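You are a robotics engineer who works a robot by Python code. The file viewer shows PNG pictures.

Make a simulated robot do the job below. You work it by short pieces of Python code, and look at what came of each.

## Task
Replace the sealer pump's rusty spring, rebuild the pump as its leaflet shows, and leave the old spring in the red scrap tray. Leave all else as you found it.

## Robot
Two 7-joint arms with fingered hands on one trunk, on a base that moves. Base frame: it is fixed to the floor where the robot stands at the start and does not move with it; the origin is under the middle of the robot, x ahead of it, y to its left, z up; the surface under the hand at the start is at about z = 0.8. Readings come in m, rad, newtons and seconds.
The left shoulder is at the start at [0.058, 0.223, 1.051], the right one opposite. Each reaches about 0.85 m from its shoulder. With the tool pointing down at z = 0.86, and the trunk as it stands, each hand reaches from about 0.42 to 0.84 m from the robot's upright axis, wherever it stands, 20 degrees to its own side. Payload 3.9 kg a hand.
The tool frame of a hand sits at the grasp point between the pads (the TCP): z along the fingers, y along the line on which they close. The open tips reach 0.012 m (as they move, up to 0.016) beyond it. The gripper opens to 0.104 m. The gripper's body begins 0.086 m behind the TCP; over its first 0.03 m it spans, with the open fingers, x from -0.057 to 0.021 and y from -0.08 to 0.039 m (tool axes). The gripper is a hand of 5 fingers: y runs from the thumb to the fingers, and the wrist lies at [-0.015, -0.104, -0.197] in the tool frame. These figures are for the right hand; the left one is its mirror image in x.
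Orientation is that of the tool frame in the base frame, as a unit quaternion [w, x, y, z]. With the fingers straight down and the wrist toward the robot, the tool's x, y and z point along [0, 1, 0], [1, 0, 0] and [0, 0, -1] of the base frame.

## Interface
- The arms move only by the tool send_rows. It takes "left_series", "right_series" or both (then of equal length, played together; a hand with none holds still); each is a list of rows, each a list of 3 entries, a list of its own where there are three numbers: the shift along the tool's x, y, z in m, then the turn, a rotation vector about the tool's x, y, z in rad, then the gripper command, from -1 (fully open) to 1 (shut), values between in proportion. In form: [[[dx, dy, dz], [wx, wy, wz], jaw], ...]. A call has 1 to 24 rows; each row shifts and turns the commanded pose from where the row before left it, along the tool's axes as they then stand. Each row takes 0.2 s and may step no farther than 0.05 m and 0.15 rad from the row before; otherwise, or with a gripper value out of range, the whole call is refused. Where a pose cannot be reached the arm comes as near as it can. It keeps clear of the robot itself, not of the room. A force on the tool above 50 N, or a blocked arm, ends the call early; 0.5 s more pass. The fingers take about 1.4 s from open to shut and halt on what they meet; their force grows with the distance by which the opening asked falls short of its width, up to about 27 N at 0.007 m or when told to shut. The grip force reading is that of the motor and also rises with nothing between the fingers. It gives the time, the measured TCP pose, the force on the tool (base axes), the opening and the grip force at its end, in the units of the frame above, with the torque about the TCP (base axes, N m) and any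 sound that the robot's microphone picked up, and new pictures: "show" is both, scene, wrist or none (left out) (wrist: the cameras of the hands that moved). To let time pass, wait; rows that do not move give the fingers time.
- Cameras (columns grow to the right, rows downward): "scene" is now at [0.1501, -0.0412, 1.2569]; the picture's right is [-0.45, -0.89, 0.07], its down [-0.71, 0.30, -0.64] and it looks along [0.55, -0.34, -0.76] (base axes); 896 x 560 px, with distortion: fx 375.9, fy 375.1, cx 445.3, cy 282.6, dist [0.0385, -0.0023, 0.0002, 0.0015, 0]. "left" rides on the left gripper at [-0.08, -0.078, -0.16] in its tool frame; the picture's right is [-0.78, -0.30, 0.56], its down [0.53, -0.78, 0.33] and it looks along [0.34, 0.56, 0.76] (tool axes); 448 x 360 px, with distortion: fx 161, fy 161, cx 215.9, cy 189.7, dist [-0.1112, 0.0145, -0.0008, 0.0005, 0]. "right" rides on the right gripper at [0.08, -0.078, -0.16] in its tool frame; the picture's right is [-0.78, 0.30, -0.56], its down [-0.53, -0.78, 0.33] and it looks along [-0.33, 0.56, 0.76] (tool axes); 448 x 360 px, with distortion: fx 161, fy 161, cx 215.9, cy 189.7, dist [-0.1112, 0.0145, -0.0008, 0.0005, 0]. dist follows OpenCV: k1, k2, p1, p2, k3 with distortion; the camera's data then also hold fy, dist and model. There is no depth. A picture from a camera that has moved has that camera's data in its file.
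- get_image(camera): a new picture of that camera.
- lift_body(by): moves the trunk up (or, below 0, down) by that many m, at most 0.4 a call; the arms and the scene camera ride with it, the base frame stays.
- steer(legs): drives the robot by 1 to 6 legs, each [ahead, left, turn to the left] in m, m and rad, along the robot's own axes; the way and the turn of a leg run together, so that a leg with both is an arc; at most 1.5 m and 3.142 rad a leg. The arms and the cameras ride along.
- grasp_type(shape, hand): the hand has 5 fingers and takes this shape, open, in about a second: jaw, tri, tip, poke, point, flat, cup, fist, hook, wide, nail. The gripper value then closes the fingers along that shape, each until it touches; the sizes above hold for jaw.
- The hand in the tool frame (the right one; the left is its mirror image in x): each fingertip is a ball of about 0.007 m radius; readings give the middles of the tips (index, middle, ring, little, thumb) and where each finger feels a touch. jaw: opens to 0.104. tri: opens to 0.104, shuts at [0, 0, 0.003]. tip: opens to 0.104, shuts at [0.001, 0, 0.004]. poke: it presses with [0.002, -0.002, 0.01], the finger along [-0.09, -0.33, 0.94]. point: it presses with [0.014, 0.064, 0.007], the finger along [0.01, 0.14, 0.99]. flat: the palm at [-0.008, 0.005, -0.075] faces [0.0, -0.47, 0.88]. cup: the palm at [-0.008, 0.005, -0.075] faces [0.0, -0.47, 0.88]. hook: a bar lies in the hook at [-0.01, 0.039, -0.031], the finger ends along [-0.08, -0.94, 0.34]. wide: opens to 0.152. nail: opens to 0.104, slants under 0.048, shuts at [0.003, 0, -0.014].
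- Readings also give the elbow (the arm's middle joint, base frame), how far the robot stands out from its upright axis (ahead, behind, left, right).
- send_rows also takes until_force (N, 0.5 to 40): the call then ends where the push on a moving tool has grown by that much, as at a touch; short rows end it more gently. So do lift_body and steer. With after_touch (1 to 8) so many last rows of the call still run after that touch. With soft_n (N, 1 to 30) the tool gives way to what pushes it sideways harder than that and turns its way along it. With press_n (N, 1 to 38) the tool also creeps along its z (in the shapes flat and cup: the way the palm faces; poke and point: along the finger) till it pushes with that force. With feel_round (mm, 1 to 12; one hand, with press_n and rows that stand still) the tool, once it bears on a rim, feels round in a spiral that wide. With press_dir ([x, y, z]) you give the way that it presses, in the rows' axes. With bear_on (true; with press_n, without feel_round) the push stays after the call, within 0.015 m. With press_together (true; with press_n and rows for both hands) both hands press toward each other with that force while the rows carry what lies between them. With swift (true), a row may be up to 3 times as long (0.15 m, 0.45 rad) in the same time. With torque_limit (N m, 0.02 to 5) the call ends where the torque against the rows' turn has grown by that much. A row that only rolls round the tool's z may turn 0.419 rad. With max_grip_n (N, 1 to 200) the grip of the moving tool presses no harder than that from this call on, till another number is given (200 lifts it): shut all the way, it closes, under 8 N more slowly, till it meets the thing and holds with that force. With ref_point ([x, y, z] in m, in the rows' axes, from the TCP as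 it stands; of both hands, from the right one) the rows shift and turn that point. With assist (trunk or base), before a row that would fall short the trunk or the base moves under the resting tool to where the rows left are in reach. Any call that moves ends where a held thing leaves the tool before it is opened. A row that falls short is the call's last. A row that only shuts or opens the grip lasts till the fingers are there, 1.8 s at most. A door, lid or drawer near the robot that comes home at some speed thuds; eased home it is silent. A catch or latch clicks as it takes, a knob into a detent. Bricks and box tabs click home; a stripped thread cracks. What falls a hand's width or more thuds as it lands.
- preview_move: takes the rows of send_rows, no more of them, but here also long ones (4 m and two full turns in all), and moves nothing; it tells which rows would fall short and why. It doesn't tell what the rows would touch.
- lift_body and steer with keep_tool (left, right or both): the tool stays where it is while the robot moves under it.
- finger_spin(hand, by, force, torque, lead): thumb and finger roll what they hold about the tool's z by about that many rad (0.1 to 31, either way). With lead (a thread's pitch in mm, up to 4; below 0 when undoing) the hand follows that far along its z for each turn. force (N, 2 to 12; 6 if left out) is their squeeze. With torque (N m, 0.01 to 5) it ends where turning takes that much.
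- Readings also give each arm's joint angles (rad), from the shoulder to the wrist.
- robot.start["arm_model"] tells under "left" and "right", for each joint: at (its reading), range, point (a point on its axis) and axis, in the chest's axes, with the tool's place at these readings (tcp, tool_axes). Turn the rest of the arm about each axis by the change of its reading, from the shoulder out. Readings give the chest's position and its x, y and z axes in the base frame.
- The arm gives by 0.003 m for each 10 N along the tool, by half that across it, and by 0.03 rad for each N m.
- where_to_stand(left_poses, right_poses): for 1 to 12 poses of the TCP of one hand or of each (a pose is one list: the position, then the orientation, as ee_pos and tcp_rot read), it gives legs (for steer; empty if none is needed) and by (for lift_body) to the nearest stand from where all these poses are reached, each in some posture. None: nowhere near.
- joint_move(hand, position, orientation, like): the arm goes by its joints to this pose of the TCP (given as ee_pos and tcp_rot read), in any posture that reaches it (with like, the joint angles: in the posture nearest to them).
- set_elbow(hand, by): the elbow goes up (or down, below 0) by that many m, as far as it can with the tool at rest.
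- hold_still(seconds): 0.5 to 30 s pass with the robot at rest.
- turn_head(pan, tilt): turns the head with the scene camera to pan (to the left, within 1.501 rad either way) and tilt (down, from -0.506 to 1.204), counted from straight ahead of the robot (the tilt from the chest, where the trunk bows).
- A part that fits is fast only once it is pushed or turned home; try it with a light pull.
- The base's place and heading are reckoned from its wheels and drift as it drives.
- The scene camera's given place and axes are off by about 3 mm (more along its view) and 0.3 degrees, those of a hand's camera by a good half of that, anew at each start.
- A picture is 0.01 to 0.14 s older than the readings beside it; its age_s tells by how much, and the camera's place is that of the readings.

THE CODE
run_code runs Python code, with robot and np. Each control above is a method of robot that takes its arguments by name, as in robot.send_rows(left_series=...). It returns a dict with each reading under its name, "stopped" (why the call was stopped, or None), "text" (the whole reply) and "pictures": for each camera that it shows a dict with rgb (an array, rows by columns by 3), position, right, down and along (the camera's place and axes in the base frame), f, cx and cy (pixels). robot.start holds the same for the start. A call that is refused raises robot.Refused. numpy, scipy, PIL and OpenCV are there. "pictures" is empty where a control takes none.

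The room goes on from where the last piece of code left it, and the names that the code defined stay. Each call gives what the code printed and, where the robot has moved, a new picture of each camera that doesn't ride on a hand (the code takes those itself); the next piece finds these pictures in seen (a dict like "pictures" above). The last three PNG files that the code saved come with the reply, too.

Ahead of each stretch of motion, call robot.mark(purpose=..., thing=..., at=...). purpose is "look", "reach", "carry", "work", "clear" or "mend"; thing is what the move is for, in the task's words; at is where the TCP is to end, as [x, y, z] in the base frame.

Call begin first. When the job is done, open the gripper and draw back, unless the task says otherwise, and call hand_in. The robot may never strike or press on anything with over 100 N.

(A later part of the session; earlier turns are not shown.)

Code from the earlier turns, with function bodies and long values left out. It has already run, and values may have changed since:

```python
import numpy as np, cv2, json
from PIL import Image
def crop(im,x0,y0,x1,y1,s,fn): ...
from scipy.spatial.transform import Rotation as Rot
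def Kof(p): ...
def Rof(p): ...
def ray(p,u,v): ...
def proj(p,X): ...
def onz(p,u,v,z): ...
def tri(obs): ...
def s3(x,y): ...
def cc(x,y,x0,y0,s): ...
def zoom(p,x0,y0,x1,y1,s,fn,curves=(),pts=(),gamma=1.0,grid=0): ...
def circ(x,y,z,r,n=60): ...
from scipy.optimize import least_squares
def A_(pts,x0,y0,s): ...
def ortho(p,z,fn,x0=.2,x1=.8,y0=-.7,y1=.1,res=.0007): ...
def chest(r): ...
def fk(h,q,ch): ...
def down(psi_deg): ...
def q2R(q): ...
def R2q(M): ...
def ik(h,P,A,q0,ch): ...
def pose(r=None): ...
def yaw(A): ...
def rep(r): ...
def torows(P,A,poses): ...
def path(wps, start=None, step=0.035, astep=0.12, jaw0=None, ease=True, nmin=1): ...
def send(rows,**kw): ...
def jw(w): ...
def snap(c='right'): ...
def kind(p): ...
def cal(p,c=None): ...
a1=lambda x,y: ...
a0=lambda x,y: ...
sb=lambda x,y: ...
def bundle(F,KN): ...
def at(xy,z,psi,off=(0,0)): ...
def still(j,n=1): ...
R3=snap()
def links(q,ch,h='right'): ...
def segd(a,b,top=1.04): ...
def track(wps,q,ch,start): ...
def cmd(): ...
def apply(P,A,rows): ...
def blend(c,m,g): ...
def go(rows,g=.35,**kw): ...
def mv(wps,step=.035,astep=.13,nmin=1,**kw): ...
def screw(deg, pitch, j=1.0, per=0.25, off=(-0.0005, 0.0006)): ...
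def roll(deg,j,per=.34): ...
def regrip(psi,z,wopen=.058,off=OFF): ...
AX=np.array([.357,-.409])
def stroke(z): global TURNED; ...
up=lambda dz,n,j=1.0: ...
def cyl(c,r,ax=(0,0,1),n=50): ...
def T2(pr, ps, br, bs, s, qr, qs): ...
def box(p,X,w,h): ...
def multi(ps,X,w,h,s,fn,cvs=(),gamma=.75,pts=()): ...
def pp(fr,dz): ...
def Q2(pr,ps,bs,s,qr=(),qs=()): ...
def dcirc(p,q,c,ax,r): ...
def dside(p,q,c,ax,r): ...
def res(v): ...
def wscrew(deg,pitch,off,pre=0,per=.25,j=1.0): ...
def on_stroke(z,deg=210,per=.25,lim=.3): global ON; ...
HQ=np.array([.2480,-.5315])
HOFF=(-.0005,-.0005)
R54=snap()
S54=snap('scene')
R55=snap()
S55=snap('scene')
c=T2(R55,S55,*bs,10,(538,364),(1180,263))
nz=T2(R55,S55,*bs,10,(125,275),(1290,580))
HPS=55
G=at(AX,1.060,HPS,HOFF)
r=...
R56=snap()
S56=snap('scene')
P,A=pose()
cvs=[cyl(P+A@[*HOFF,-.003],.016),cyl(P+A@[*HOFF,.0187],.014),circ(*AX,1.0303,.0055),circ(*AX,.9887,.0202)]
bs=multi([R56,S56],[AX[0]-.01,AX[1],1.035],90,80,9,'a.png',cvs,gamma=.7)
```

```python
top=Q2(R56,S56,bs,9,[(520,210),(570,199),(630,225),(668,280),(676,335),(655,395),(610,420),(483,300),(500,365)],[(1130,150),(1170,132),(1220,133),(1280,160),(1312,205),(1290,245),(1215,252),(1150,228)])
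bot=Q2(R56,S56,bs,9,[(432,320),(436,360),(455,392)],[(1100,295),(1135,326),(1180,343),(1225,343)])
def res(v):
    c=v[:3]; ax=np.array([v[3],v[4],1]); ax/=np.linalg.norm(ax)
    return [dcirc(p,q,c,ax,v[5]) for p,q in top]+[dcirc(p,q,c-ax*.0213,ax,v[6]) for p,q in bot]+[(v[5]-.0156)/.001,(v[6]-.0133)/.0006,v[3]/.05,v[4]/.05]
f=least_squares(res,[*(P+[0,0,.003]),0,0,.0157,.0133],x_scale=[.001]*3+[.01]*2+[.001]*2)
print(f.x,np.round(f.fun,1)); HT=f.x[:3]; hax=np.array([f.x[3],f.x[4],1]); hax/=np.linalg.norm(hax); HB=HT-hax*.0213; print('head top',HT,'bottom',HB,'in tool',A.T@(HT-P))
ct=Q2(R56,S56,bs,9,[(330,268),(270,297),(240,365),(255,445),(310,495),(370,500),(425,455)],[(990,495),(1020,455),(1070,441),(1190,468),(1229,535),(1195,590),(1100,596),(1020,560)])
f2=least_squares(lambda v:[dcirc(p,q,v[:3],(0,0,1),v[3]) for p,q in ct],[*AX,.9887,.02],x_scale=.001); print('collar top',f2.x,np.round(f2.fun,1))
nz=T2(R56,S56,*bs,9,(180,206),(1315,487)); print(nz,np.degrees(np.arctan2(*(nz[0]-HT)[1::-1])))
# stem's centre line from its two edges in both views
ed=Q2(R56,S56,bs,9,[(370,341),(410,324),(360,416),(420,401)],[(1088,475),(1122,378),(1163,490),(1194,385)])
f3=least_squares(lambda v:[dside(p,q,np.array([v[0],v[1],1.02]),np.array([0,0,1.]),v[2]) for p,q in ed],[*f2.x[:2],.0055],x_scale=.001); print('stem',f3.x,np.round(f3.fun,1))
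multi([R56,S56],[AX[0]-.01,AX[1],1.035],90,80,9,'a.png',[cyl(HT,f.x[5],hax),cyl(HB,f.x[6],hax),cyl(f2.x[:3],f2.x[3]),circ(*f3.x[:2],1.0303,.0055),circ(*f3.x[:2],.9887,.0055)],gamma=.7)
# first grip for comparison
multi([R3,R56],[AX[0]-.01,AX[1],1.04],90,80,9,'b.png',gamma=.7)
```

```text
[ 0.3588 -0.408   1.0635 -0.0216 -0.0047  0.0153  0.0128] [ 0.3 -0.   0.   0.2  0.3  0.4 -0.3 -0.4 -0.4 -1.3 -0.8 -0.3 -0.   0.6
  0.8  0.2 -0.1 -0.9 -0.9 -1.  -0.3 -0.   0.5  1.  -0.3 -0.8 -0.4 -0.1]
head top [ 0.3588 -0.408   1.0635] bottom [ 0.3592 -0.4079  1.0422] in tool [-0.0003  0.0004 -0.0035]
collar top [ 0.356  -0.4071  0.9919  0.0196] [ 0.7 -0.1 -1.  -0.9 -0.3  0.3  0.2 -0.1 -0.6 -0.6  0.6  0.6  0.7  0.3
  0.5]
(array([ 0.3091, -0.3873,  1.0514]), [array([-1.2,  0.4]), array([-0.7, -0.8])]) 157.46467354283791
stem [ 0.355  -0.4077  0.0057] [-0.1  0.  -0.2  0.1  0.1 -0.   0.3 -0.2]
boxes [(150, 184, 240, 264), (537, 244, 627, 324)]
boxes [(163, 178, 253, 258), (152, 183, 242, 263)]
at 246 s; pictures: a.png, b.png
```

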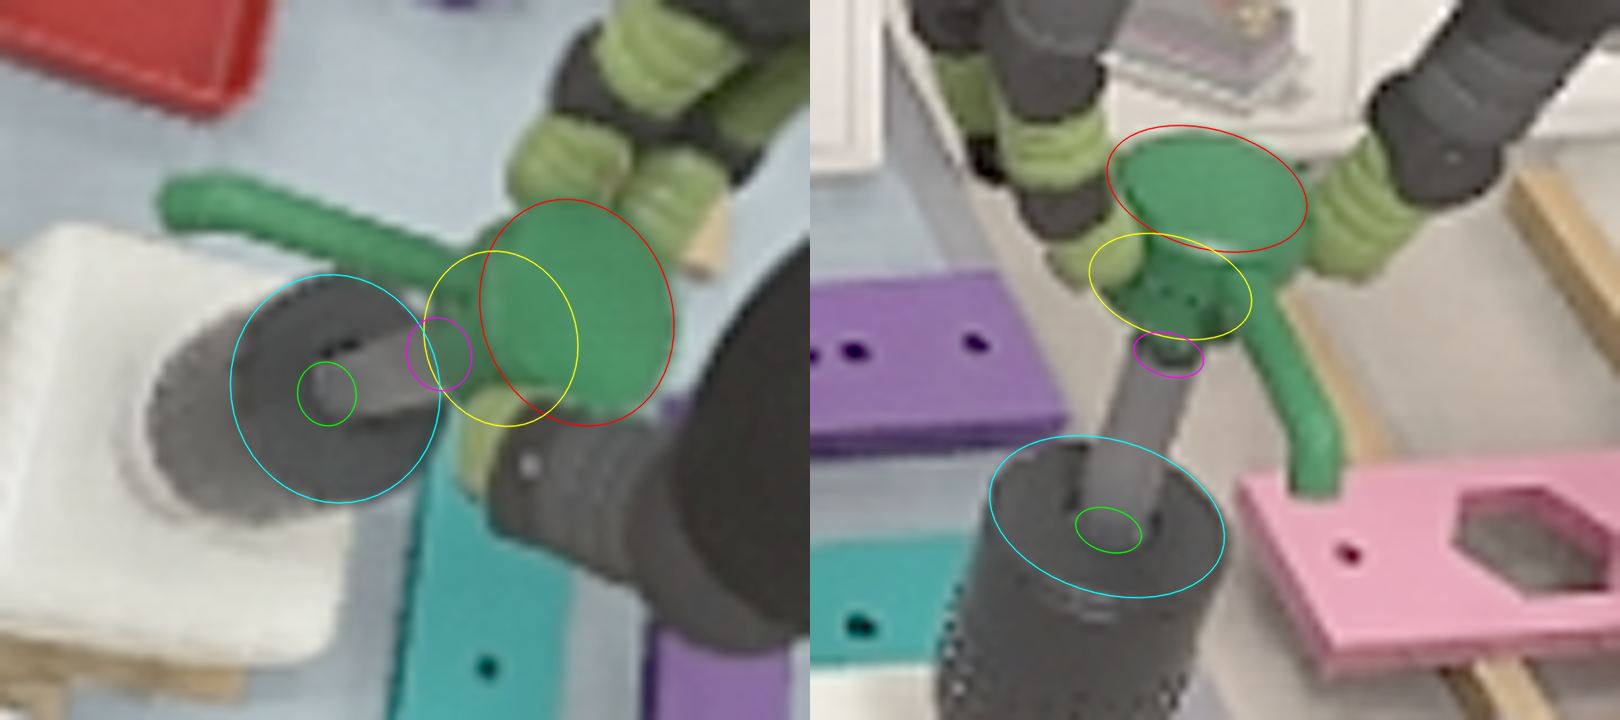

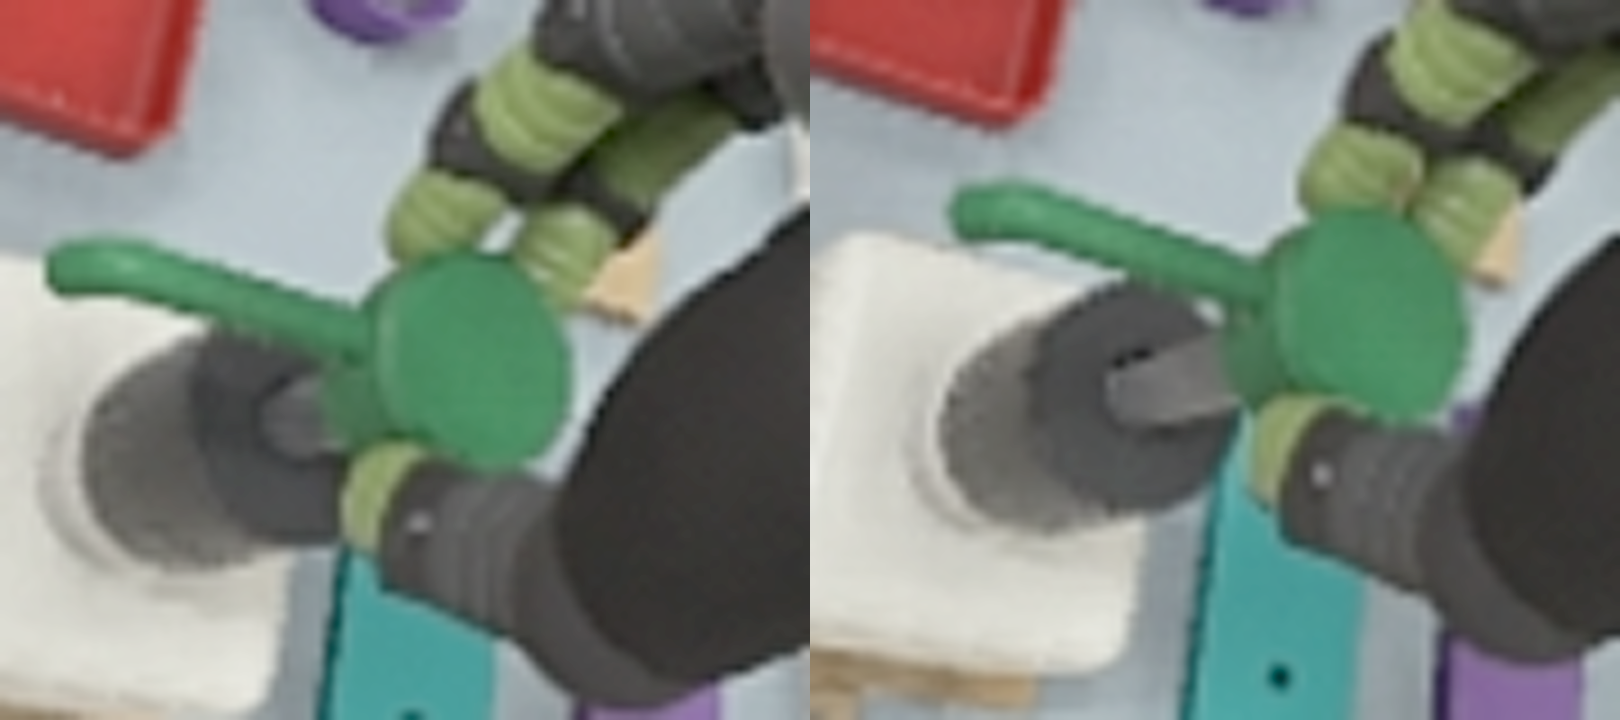

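```python
P,A=cmd(); Qz=Rot.from_rotvec([0,0,np.radians(1.3)]).as_matrix()
ps=[(P+[-.0023,0,-.002],Qz@A,1.0),(P+[-.0023,0,-.005],Qz@A,1.0),(P+[-.0023,0,-.0085],Qz@A,1.0)]
r=go(torows(P,A,ps),g=.2)
R57=snap();S57=snap('scene')
P,A=pose()
cvs=[circ(*AX,P[2]+.0033,.0157),circ(*AX,P[2]-.018,.0133),circ(*AX,1.02,.0055),circ(*AX,.9887,.0202)]
bs=multi([R57,S57],[AX[0],AX[1],1.028],66,66,12,'a.png',cvs,gamma=.7)
multi([R57,S57],[AX[0],AX[1],1.028],66,66,12,'b.png',gamma=.7)
```

```text
t 246.8 stop None P [ 0.3553 -0.4082  1.0515] yaw 56.0 z [-0.0025 -0.0013 -1.    ] F [0.2, -1.1, 0.5] T [-0.01, -0.01, -0.03] w 0.0204 g 27.7
    right_touch: [[0.0075, 0.013, 0.0042], [-0.0052, 0.0135, 0.0045], -, -, [0.0014, -0.0158, 0.0036]]
    right joints allow a turn about the tool's z of: [2.094, -2.443]
    meas-cmd mm [0.2 0.  0. ] mrad [ 0.   2.1 -3.7]
boxes [(172, 189, 238, 255), (543, 250, 609, 316)]
boxes [(172, 189, 238, 255), (543, 250, 609, 316)]
at 247 s; pictures: scene, a.png, b.png
```

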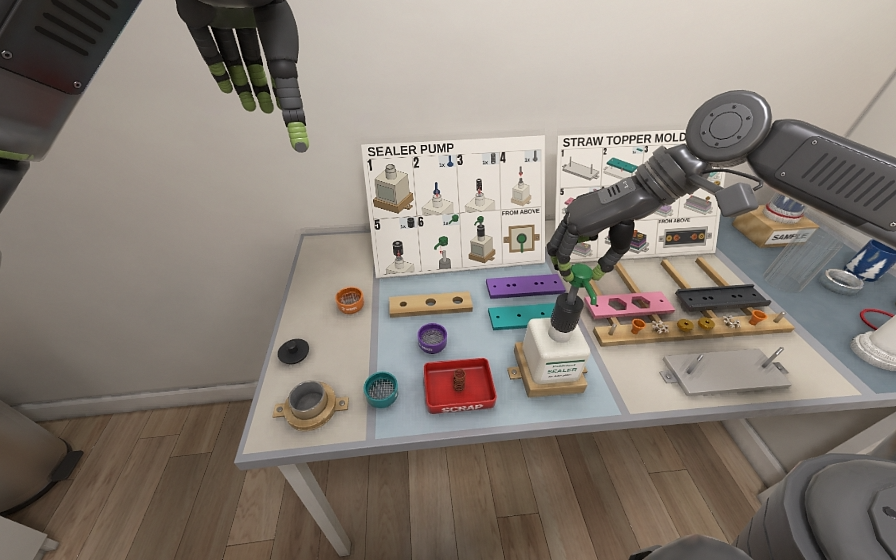

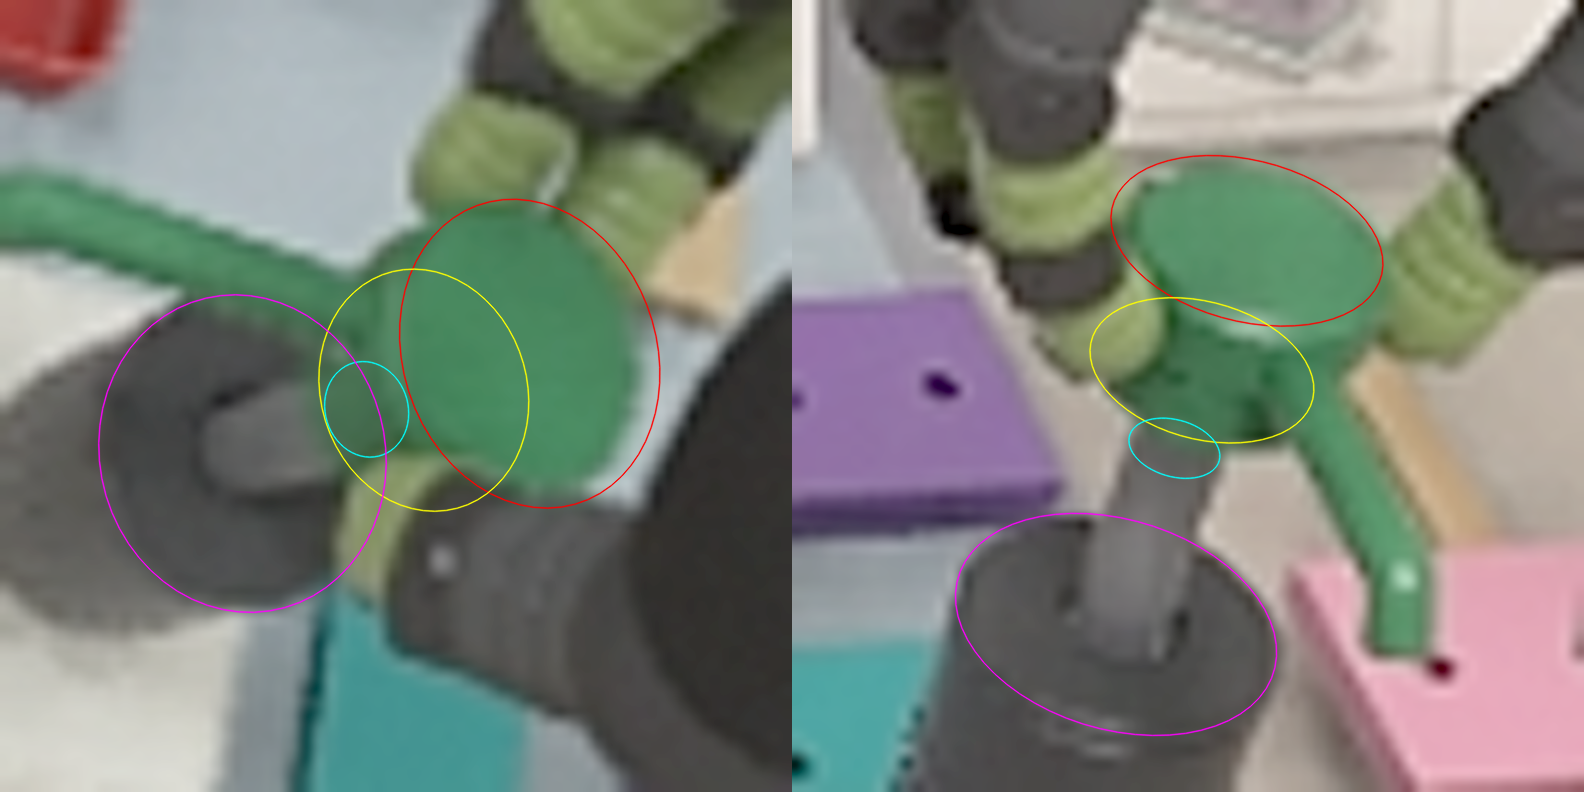

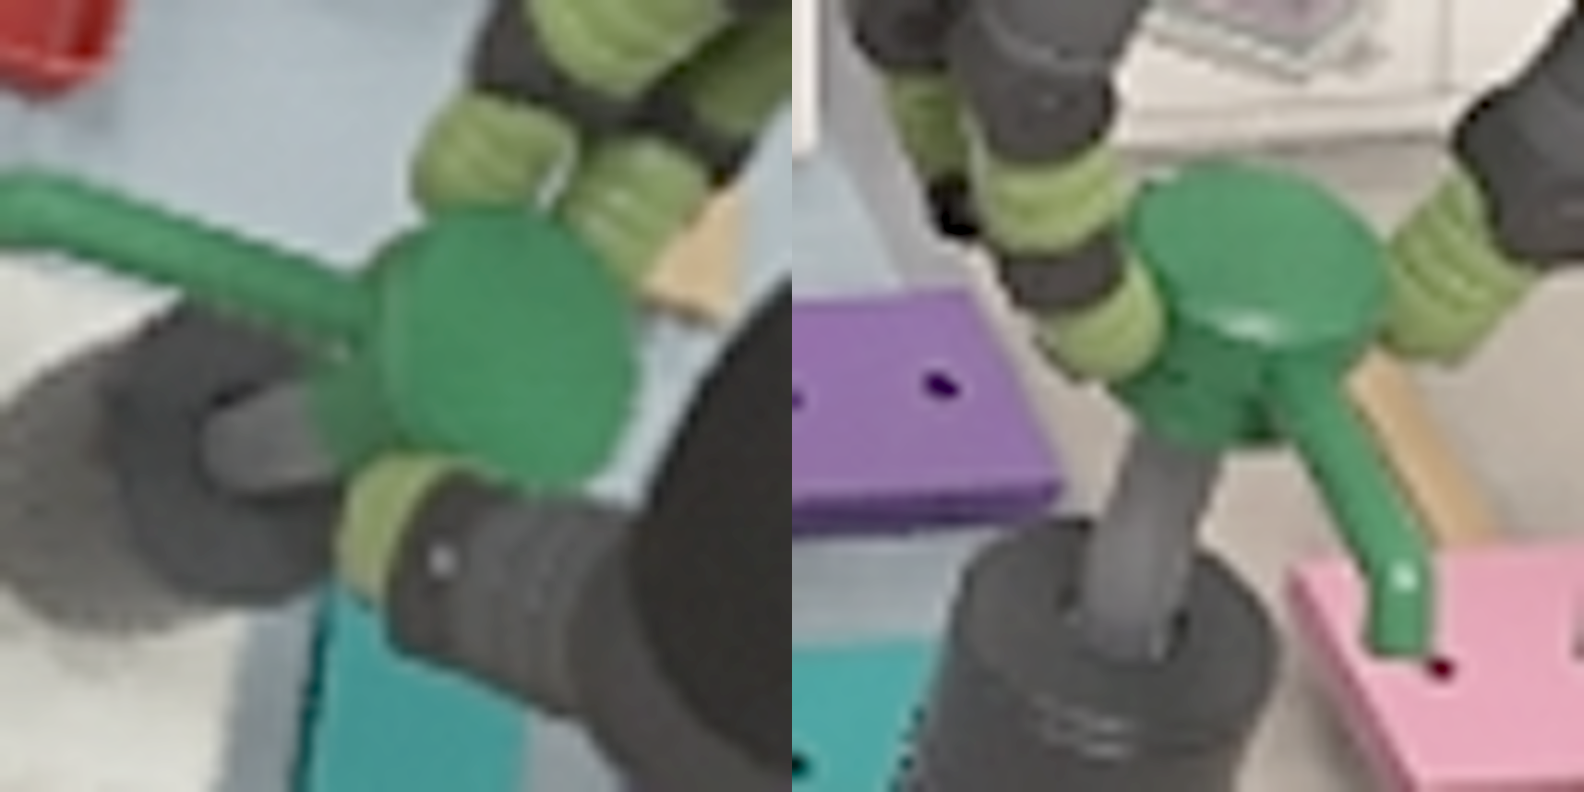

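```python
robot.mark(purpose='work',thing='pump head',at=[*AX,1.04])
P,A=cmd()
ps=[(P+[.0007,0,-dz],A,1.0) for dz in np.arange(.001,.0131,.0015)]
r=go(torows(P,A,ps),g=0,until_force=4)
R58=snap();S58=snap('scene')
cvs=[circ(*AX,1.0433,.0157),circ(*AX,1.022,.0133),circ(*AX,.9887,.0202)]
bs=multi([R58,S58],[AX[0],AX[1],1.022],66,66,12,'a.png',cvs,gamma=.7)
```

```text
t 248.6 stop stopped in row 7 (right hand): the force on the tool changed by as much as was asked; the commanded pose now lies on the row's line, as far along as the tool got P [ 0.3565 -0.4081  1.0471] yaw 56.0 z [-0.0025 -0.0013 -1.    ] F [-0.4, 0.2, 0.2] T [0.01, -0.03, -0.03] w 0.0204 g 26.7
    right_touch: [[0.0073, 0.0127, 0.0041], [-0.0058, 0.0135, 0.0035], -, -, [0.001, -0.016, 0.0035]]
    right joints allow a turn about the tool's z of: [2.094, -2.443]
    stopped in row 7 (right hand): the force on the tool changed by as much as was asked; the commanded pose now lies on the row's line, as far along as the tool got
boxes [(171, 189, 237, 255), (542, 253, 608, 319)]
at 249 s; pictures: scene, a.png
```

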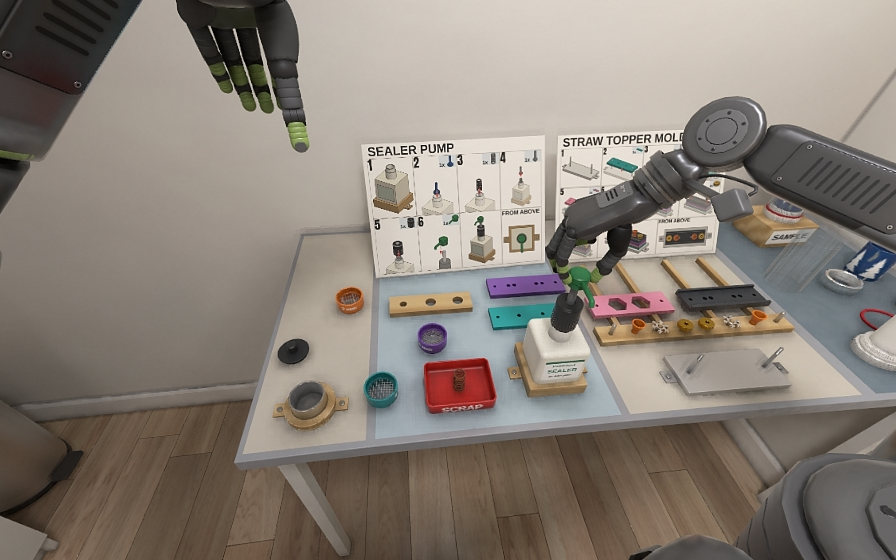

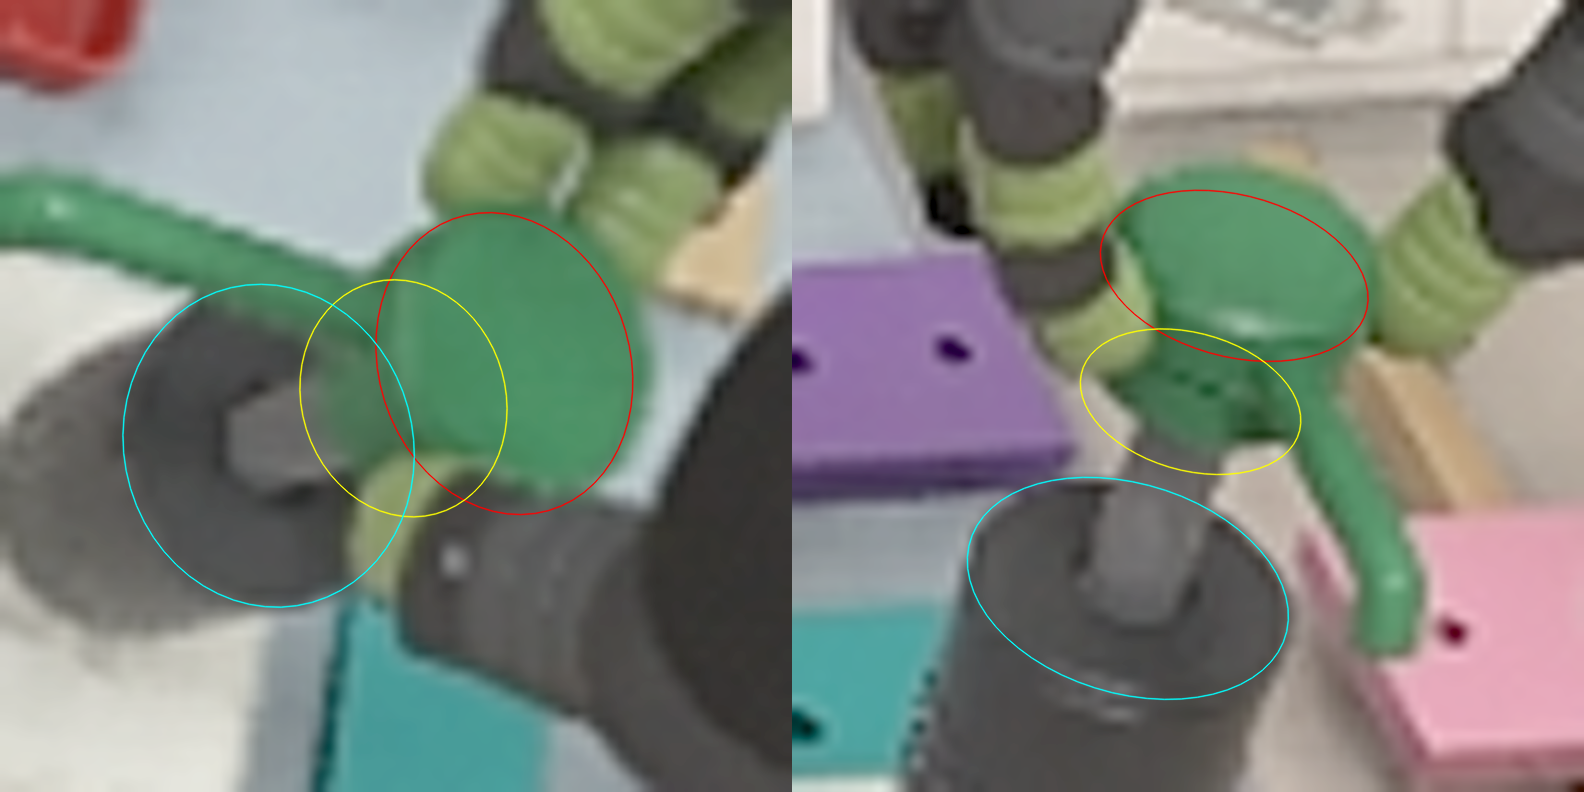

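```python
P,A=cmd()
ps=[(P+[0,0,-dz],A,1.0) for dz in np.arange(.001,.0151,.001)]
r=go(torows(P,A,ps),g=0,until_force=20)
R59=snap();S59=snap('scene')
bs=multi([R59,S59],[AX[0],AX[1],1.022],66,66,12,'a.png',cvs,gamma=.7)
```

```text
t 251.9 stop None P [ 0.3566 -0.4088  1.0385] yaw 55.9 z [ 0.0038 -0.0012 -1.    ] F [0.4, -0.3, 12.6] T [0.0, -0.01, 0.0] w 0.0207 g 26.8
    right_touch: [[0.0067, 0.0126, 0.0038], [-0.006, 0.0133, 0.0031], -, -, [0.0015, -0.0164, 0.0027]]
    right joints allow a turn about the tool's z of: [2.094, -2.618]
    heard: snap
    meas-cmd mm [ 0.4 -0.6  6.4] mrad [ 0.2 -5.5 -3.4]
boxes [(174, 188, 240, 254), (542, 253, 608, 319)]
at 252 s; pictures: scene, a.png
```

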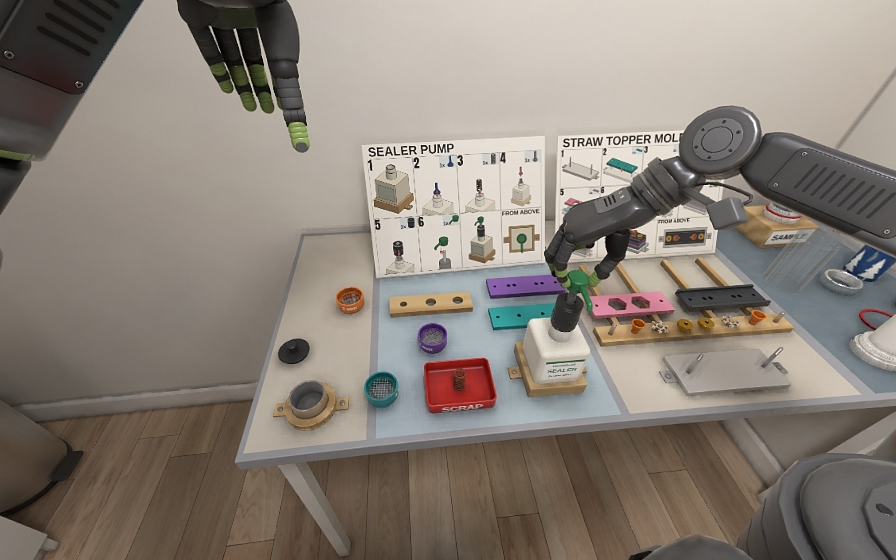

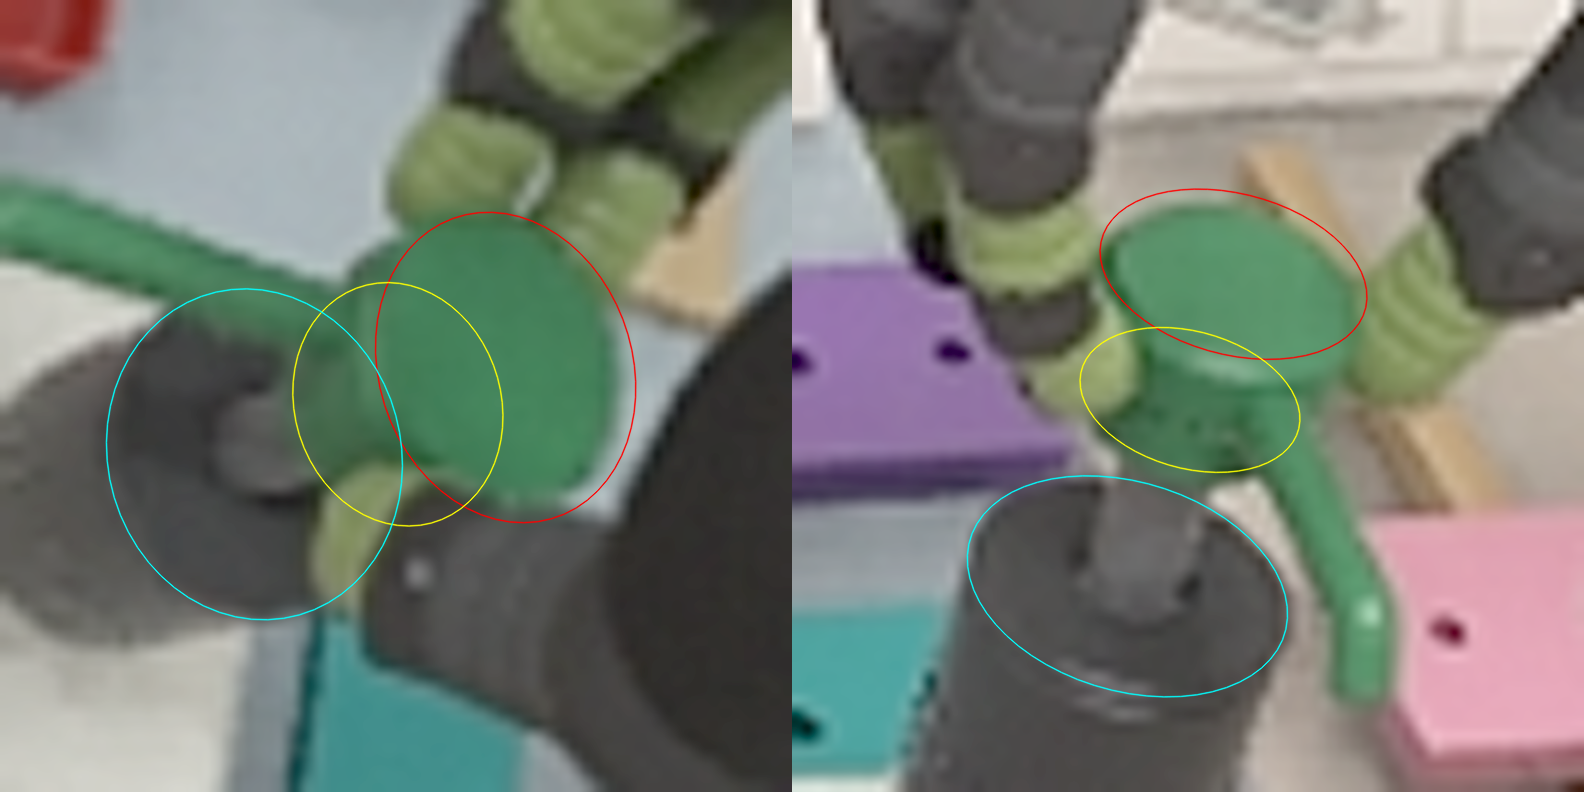

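```python
r=go(up(.0085,4)+still(1.0,2),g=0)
fz=r['right_mean force'][2] if 'right_mean force' in r else r['right_wrist_force'][2]
if fz>-2.5:
    dz=float(np.clip((fz+3.5)/2.2,.5,2.0))/1000
    r=go(up(dz,2)+still(1.0,2),g=0)
```

```text
t 253.2 stop None P [ 0.357  -0.4083  1.0397] yaw 56.0 z [-0.0019  0.0006 -1.    ] F [-0.2, 0.5, -0.1] T [0.01, -0.07, 0.01] w 0.0211 g 27.6
    right_mean force: [0.0, -0.18, 0.5]
    right_touch: [[0.0068, 0.0136, 0.004], [-0.0081, 0.0136, 0.0044], -, -, [0.001, -0.0161, 0.0028]]
    right joints allow a turn about the tool's z of: [2.094, -2.443]
    meas-cmd mm [ 0.8 -0.1 -0.9] mrad [ 1.9  0.3 -1.5]
t 254.1 stop None P [ 0.3576 -0.4079  1.0402] yaw 56.0 z [-0.0025 -0.0013 -1.    ] F [-0.8, -0.1, -3.1] T [-0.01, -0.02, 0.02] w 0.0204 g 27.1
    right_mean force: [-0.1, -0.23, -2.89]
    right_touch: [[0.0079, 0.0137, 0.0043], [-0.0076, 0.0142, 0.0036], -, -, [0.0012, -0.0161, 0.0022]]
    right joints allow a turn about the tool's z of: [2.094, -2.443]
    meas-cmd mm [ 1.4  0.3 -2.2] mrad [ 0.   0.8 -1.5]
at 254 s; pictures: scene
```

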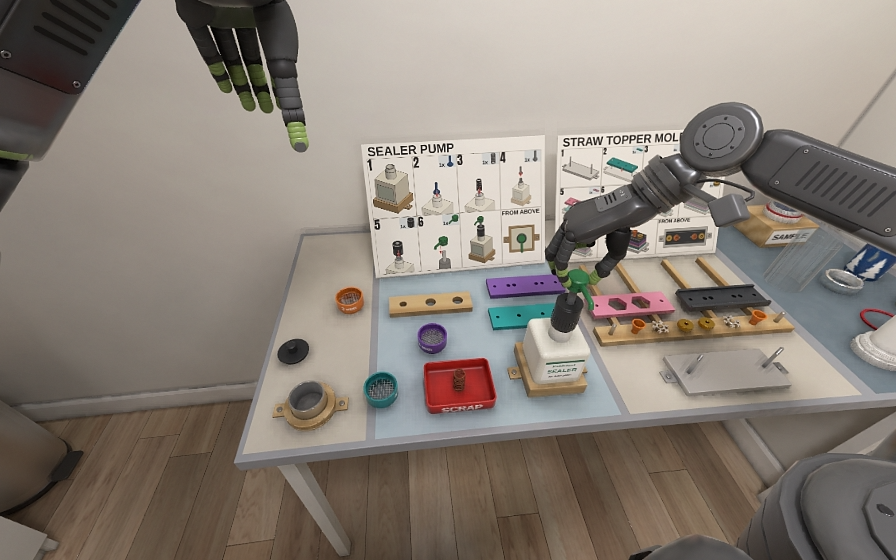

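```python
robot.mark(purpose='clear',thing='pump head',at=[.335,-.44,1.16])
r=go(up(-.0018,1)+still(jw(.06)),g=.3)
r=mv([([.357,-.409,1.085],56,jw(.075)),([.335,-.44,1.16],52,-1.0)],step=.03)
R60=snap();S60=snap('scene')
cvs=[circ(.3569,-.4091,1.0433,.0157),circ(.3569,-.4091,1.022,.0133),circ(.3569,-.4091,.9887,.0202),circ(.3569,-.4091,.9397,.0202)]
bs=multi([R60,S60],[AX[0]-.01,AX[1],.98],100,110,8,'a.png',cvs,gamma=.7,pts=[np.array([.3065,-.3904,1.0307])])
Image.fromarray(S60['rgb'][220:460,240:810]).resize((1710,720),Image.LANCZOS).save('b.png')
# the start picture warped on the table plane, beside the present one
ortho(cal(S60),.805,'c.png',x0=.15,x1=.8,y0=-.9,y1=.1,res=.0008)
```

```text
t 256.1 stop None P [ 0.3581 -0.4074  1.04  ] yaw 56.0 z [-0.0019  0.0006 -1.    ] F [-0.3, 0.2, -0.1] T [-0.01, 0.01, 0.01] w 0.0615 g 0.1
    right joints allow a turn about the tool's z of: [2.094, -2.443]
    meas-cmd mm [ 1.9  0.8 -0.6] mrad [ 1.9  0.3 -1.5]
t 257.6 stop None P [ 0.3344 -0.4392  1.1581] yaw 52.1 z [-0.0013 -0.0038 -1.    ] F [0.0, 0.0, 0.1] T [0.0, -0.02, -0.02] w 0.0968 g 0.0
    right joints allow a turn about the tool's z of: [1.745, -0.873]
    meas-cmd mm [-0.6  0.8 -1.9] mrad [-3.8  1.3  1.4]
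boxes [(120, 164, 220, 274), (522, 254, 622, 364)]
at 258 s; pictures: scene, a.png, b.png, c.png
```

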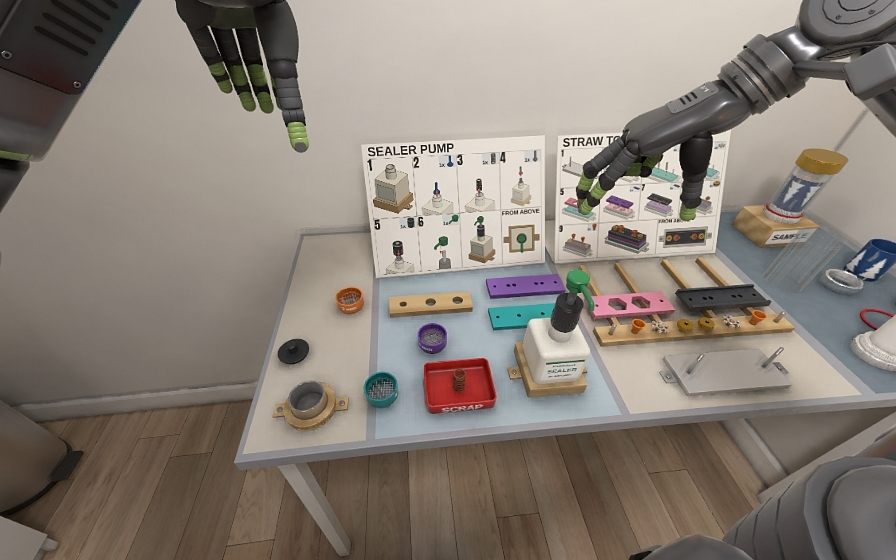

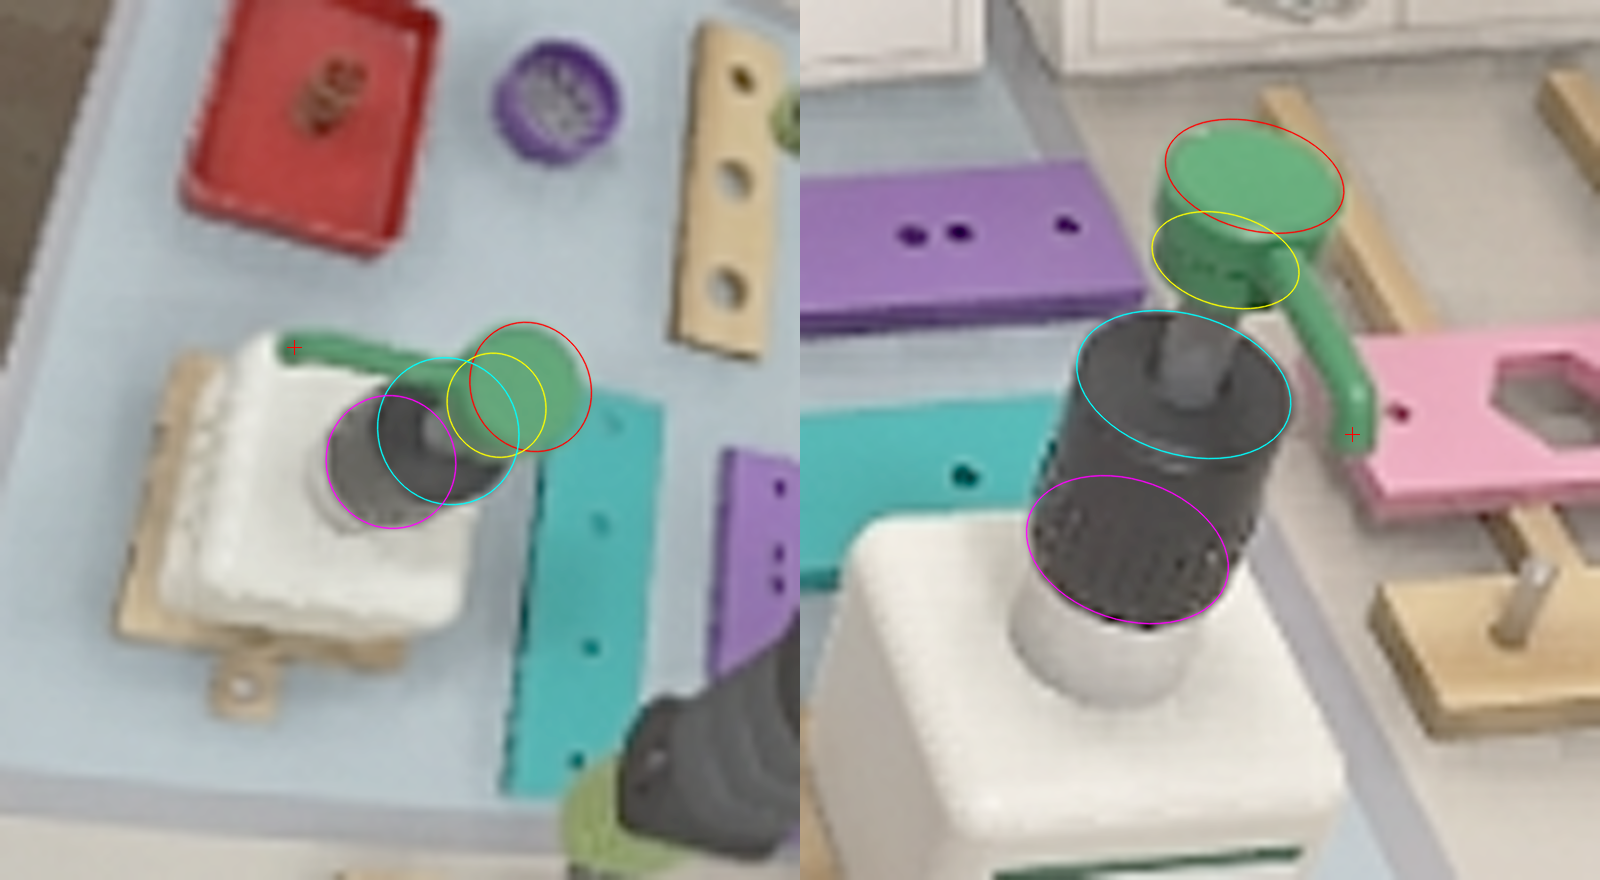

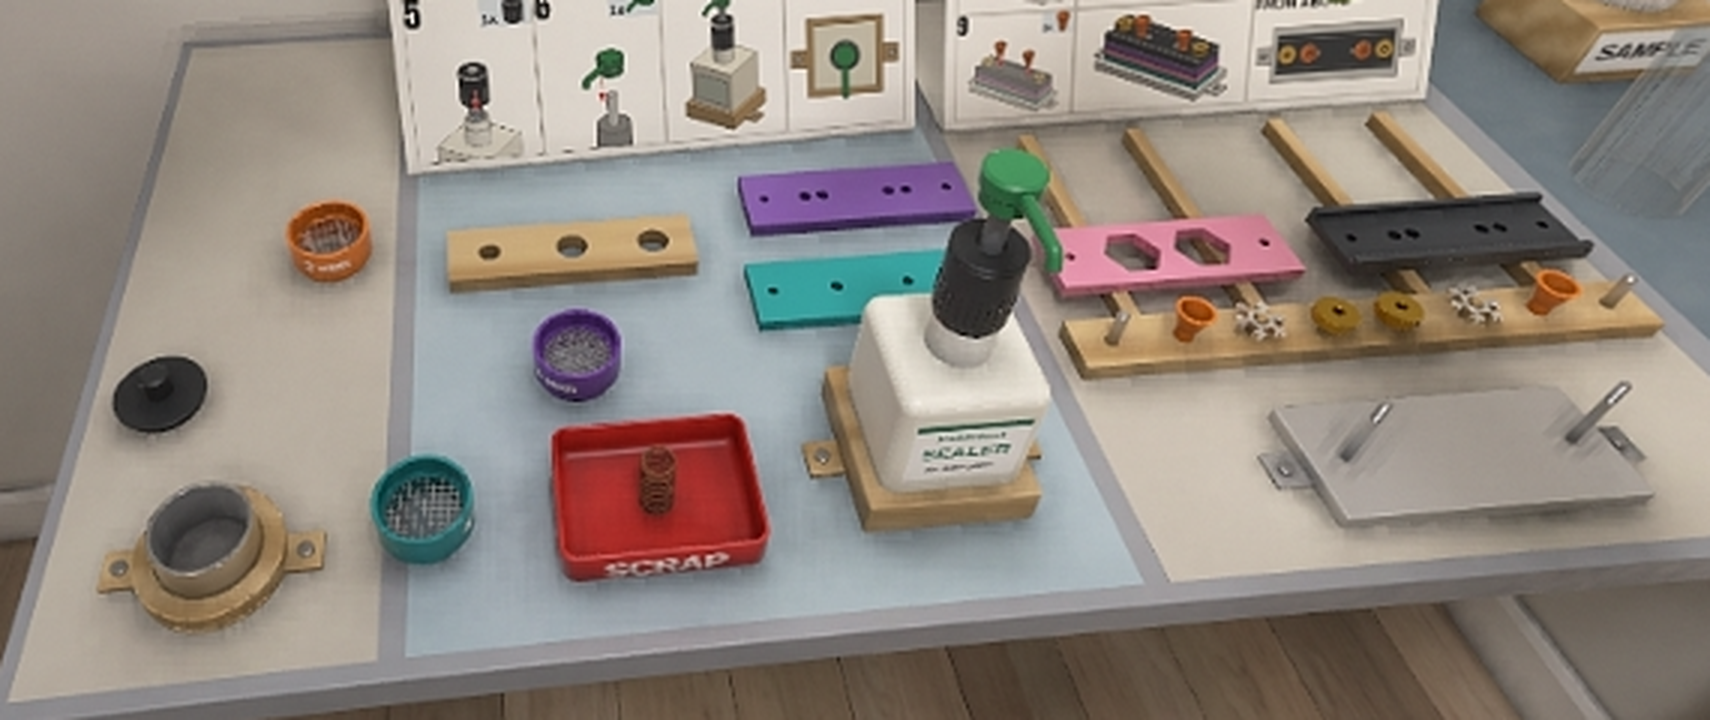

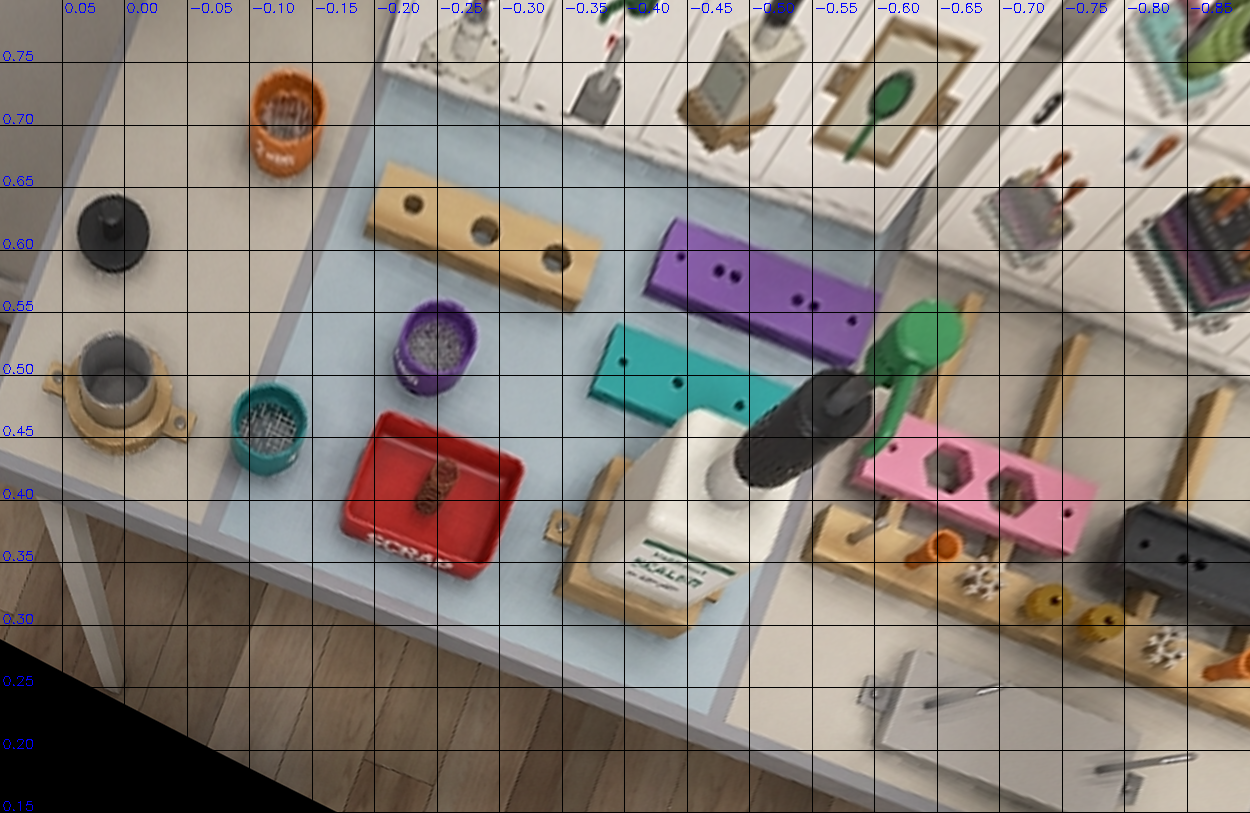

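Request:
hand_in()

```text
Handed in.
```

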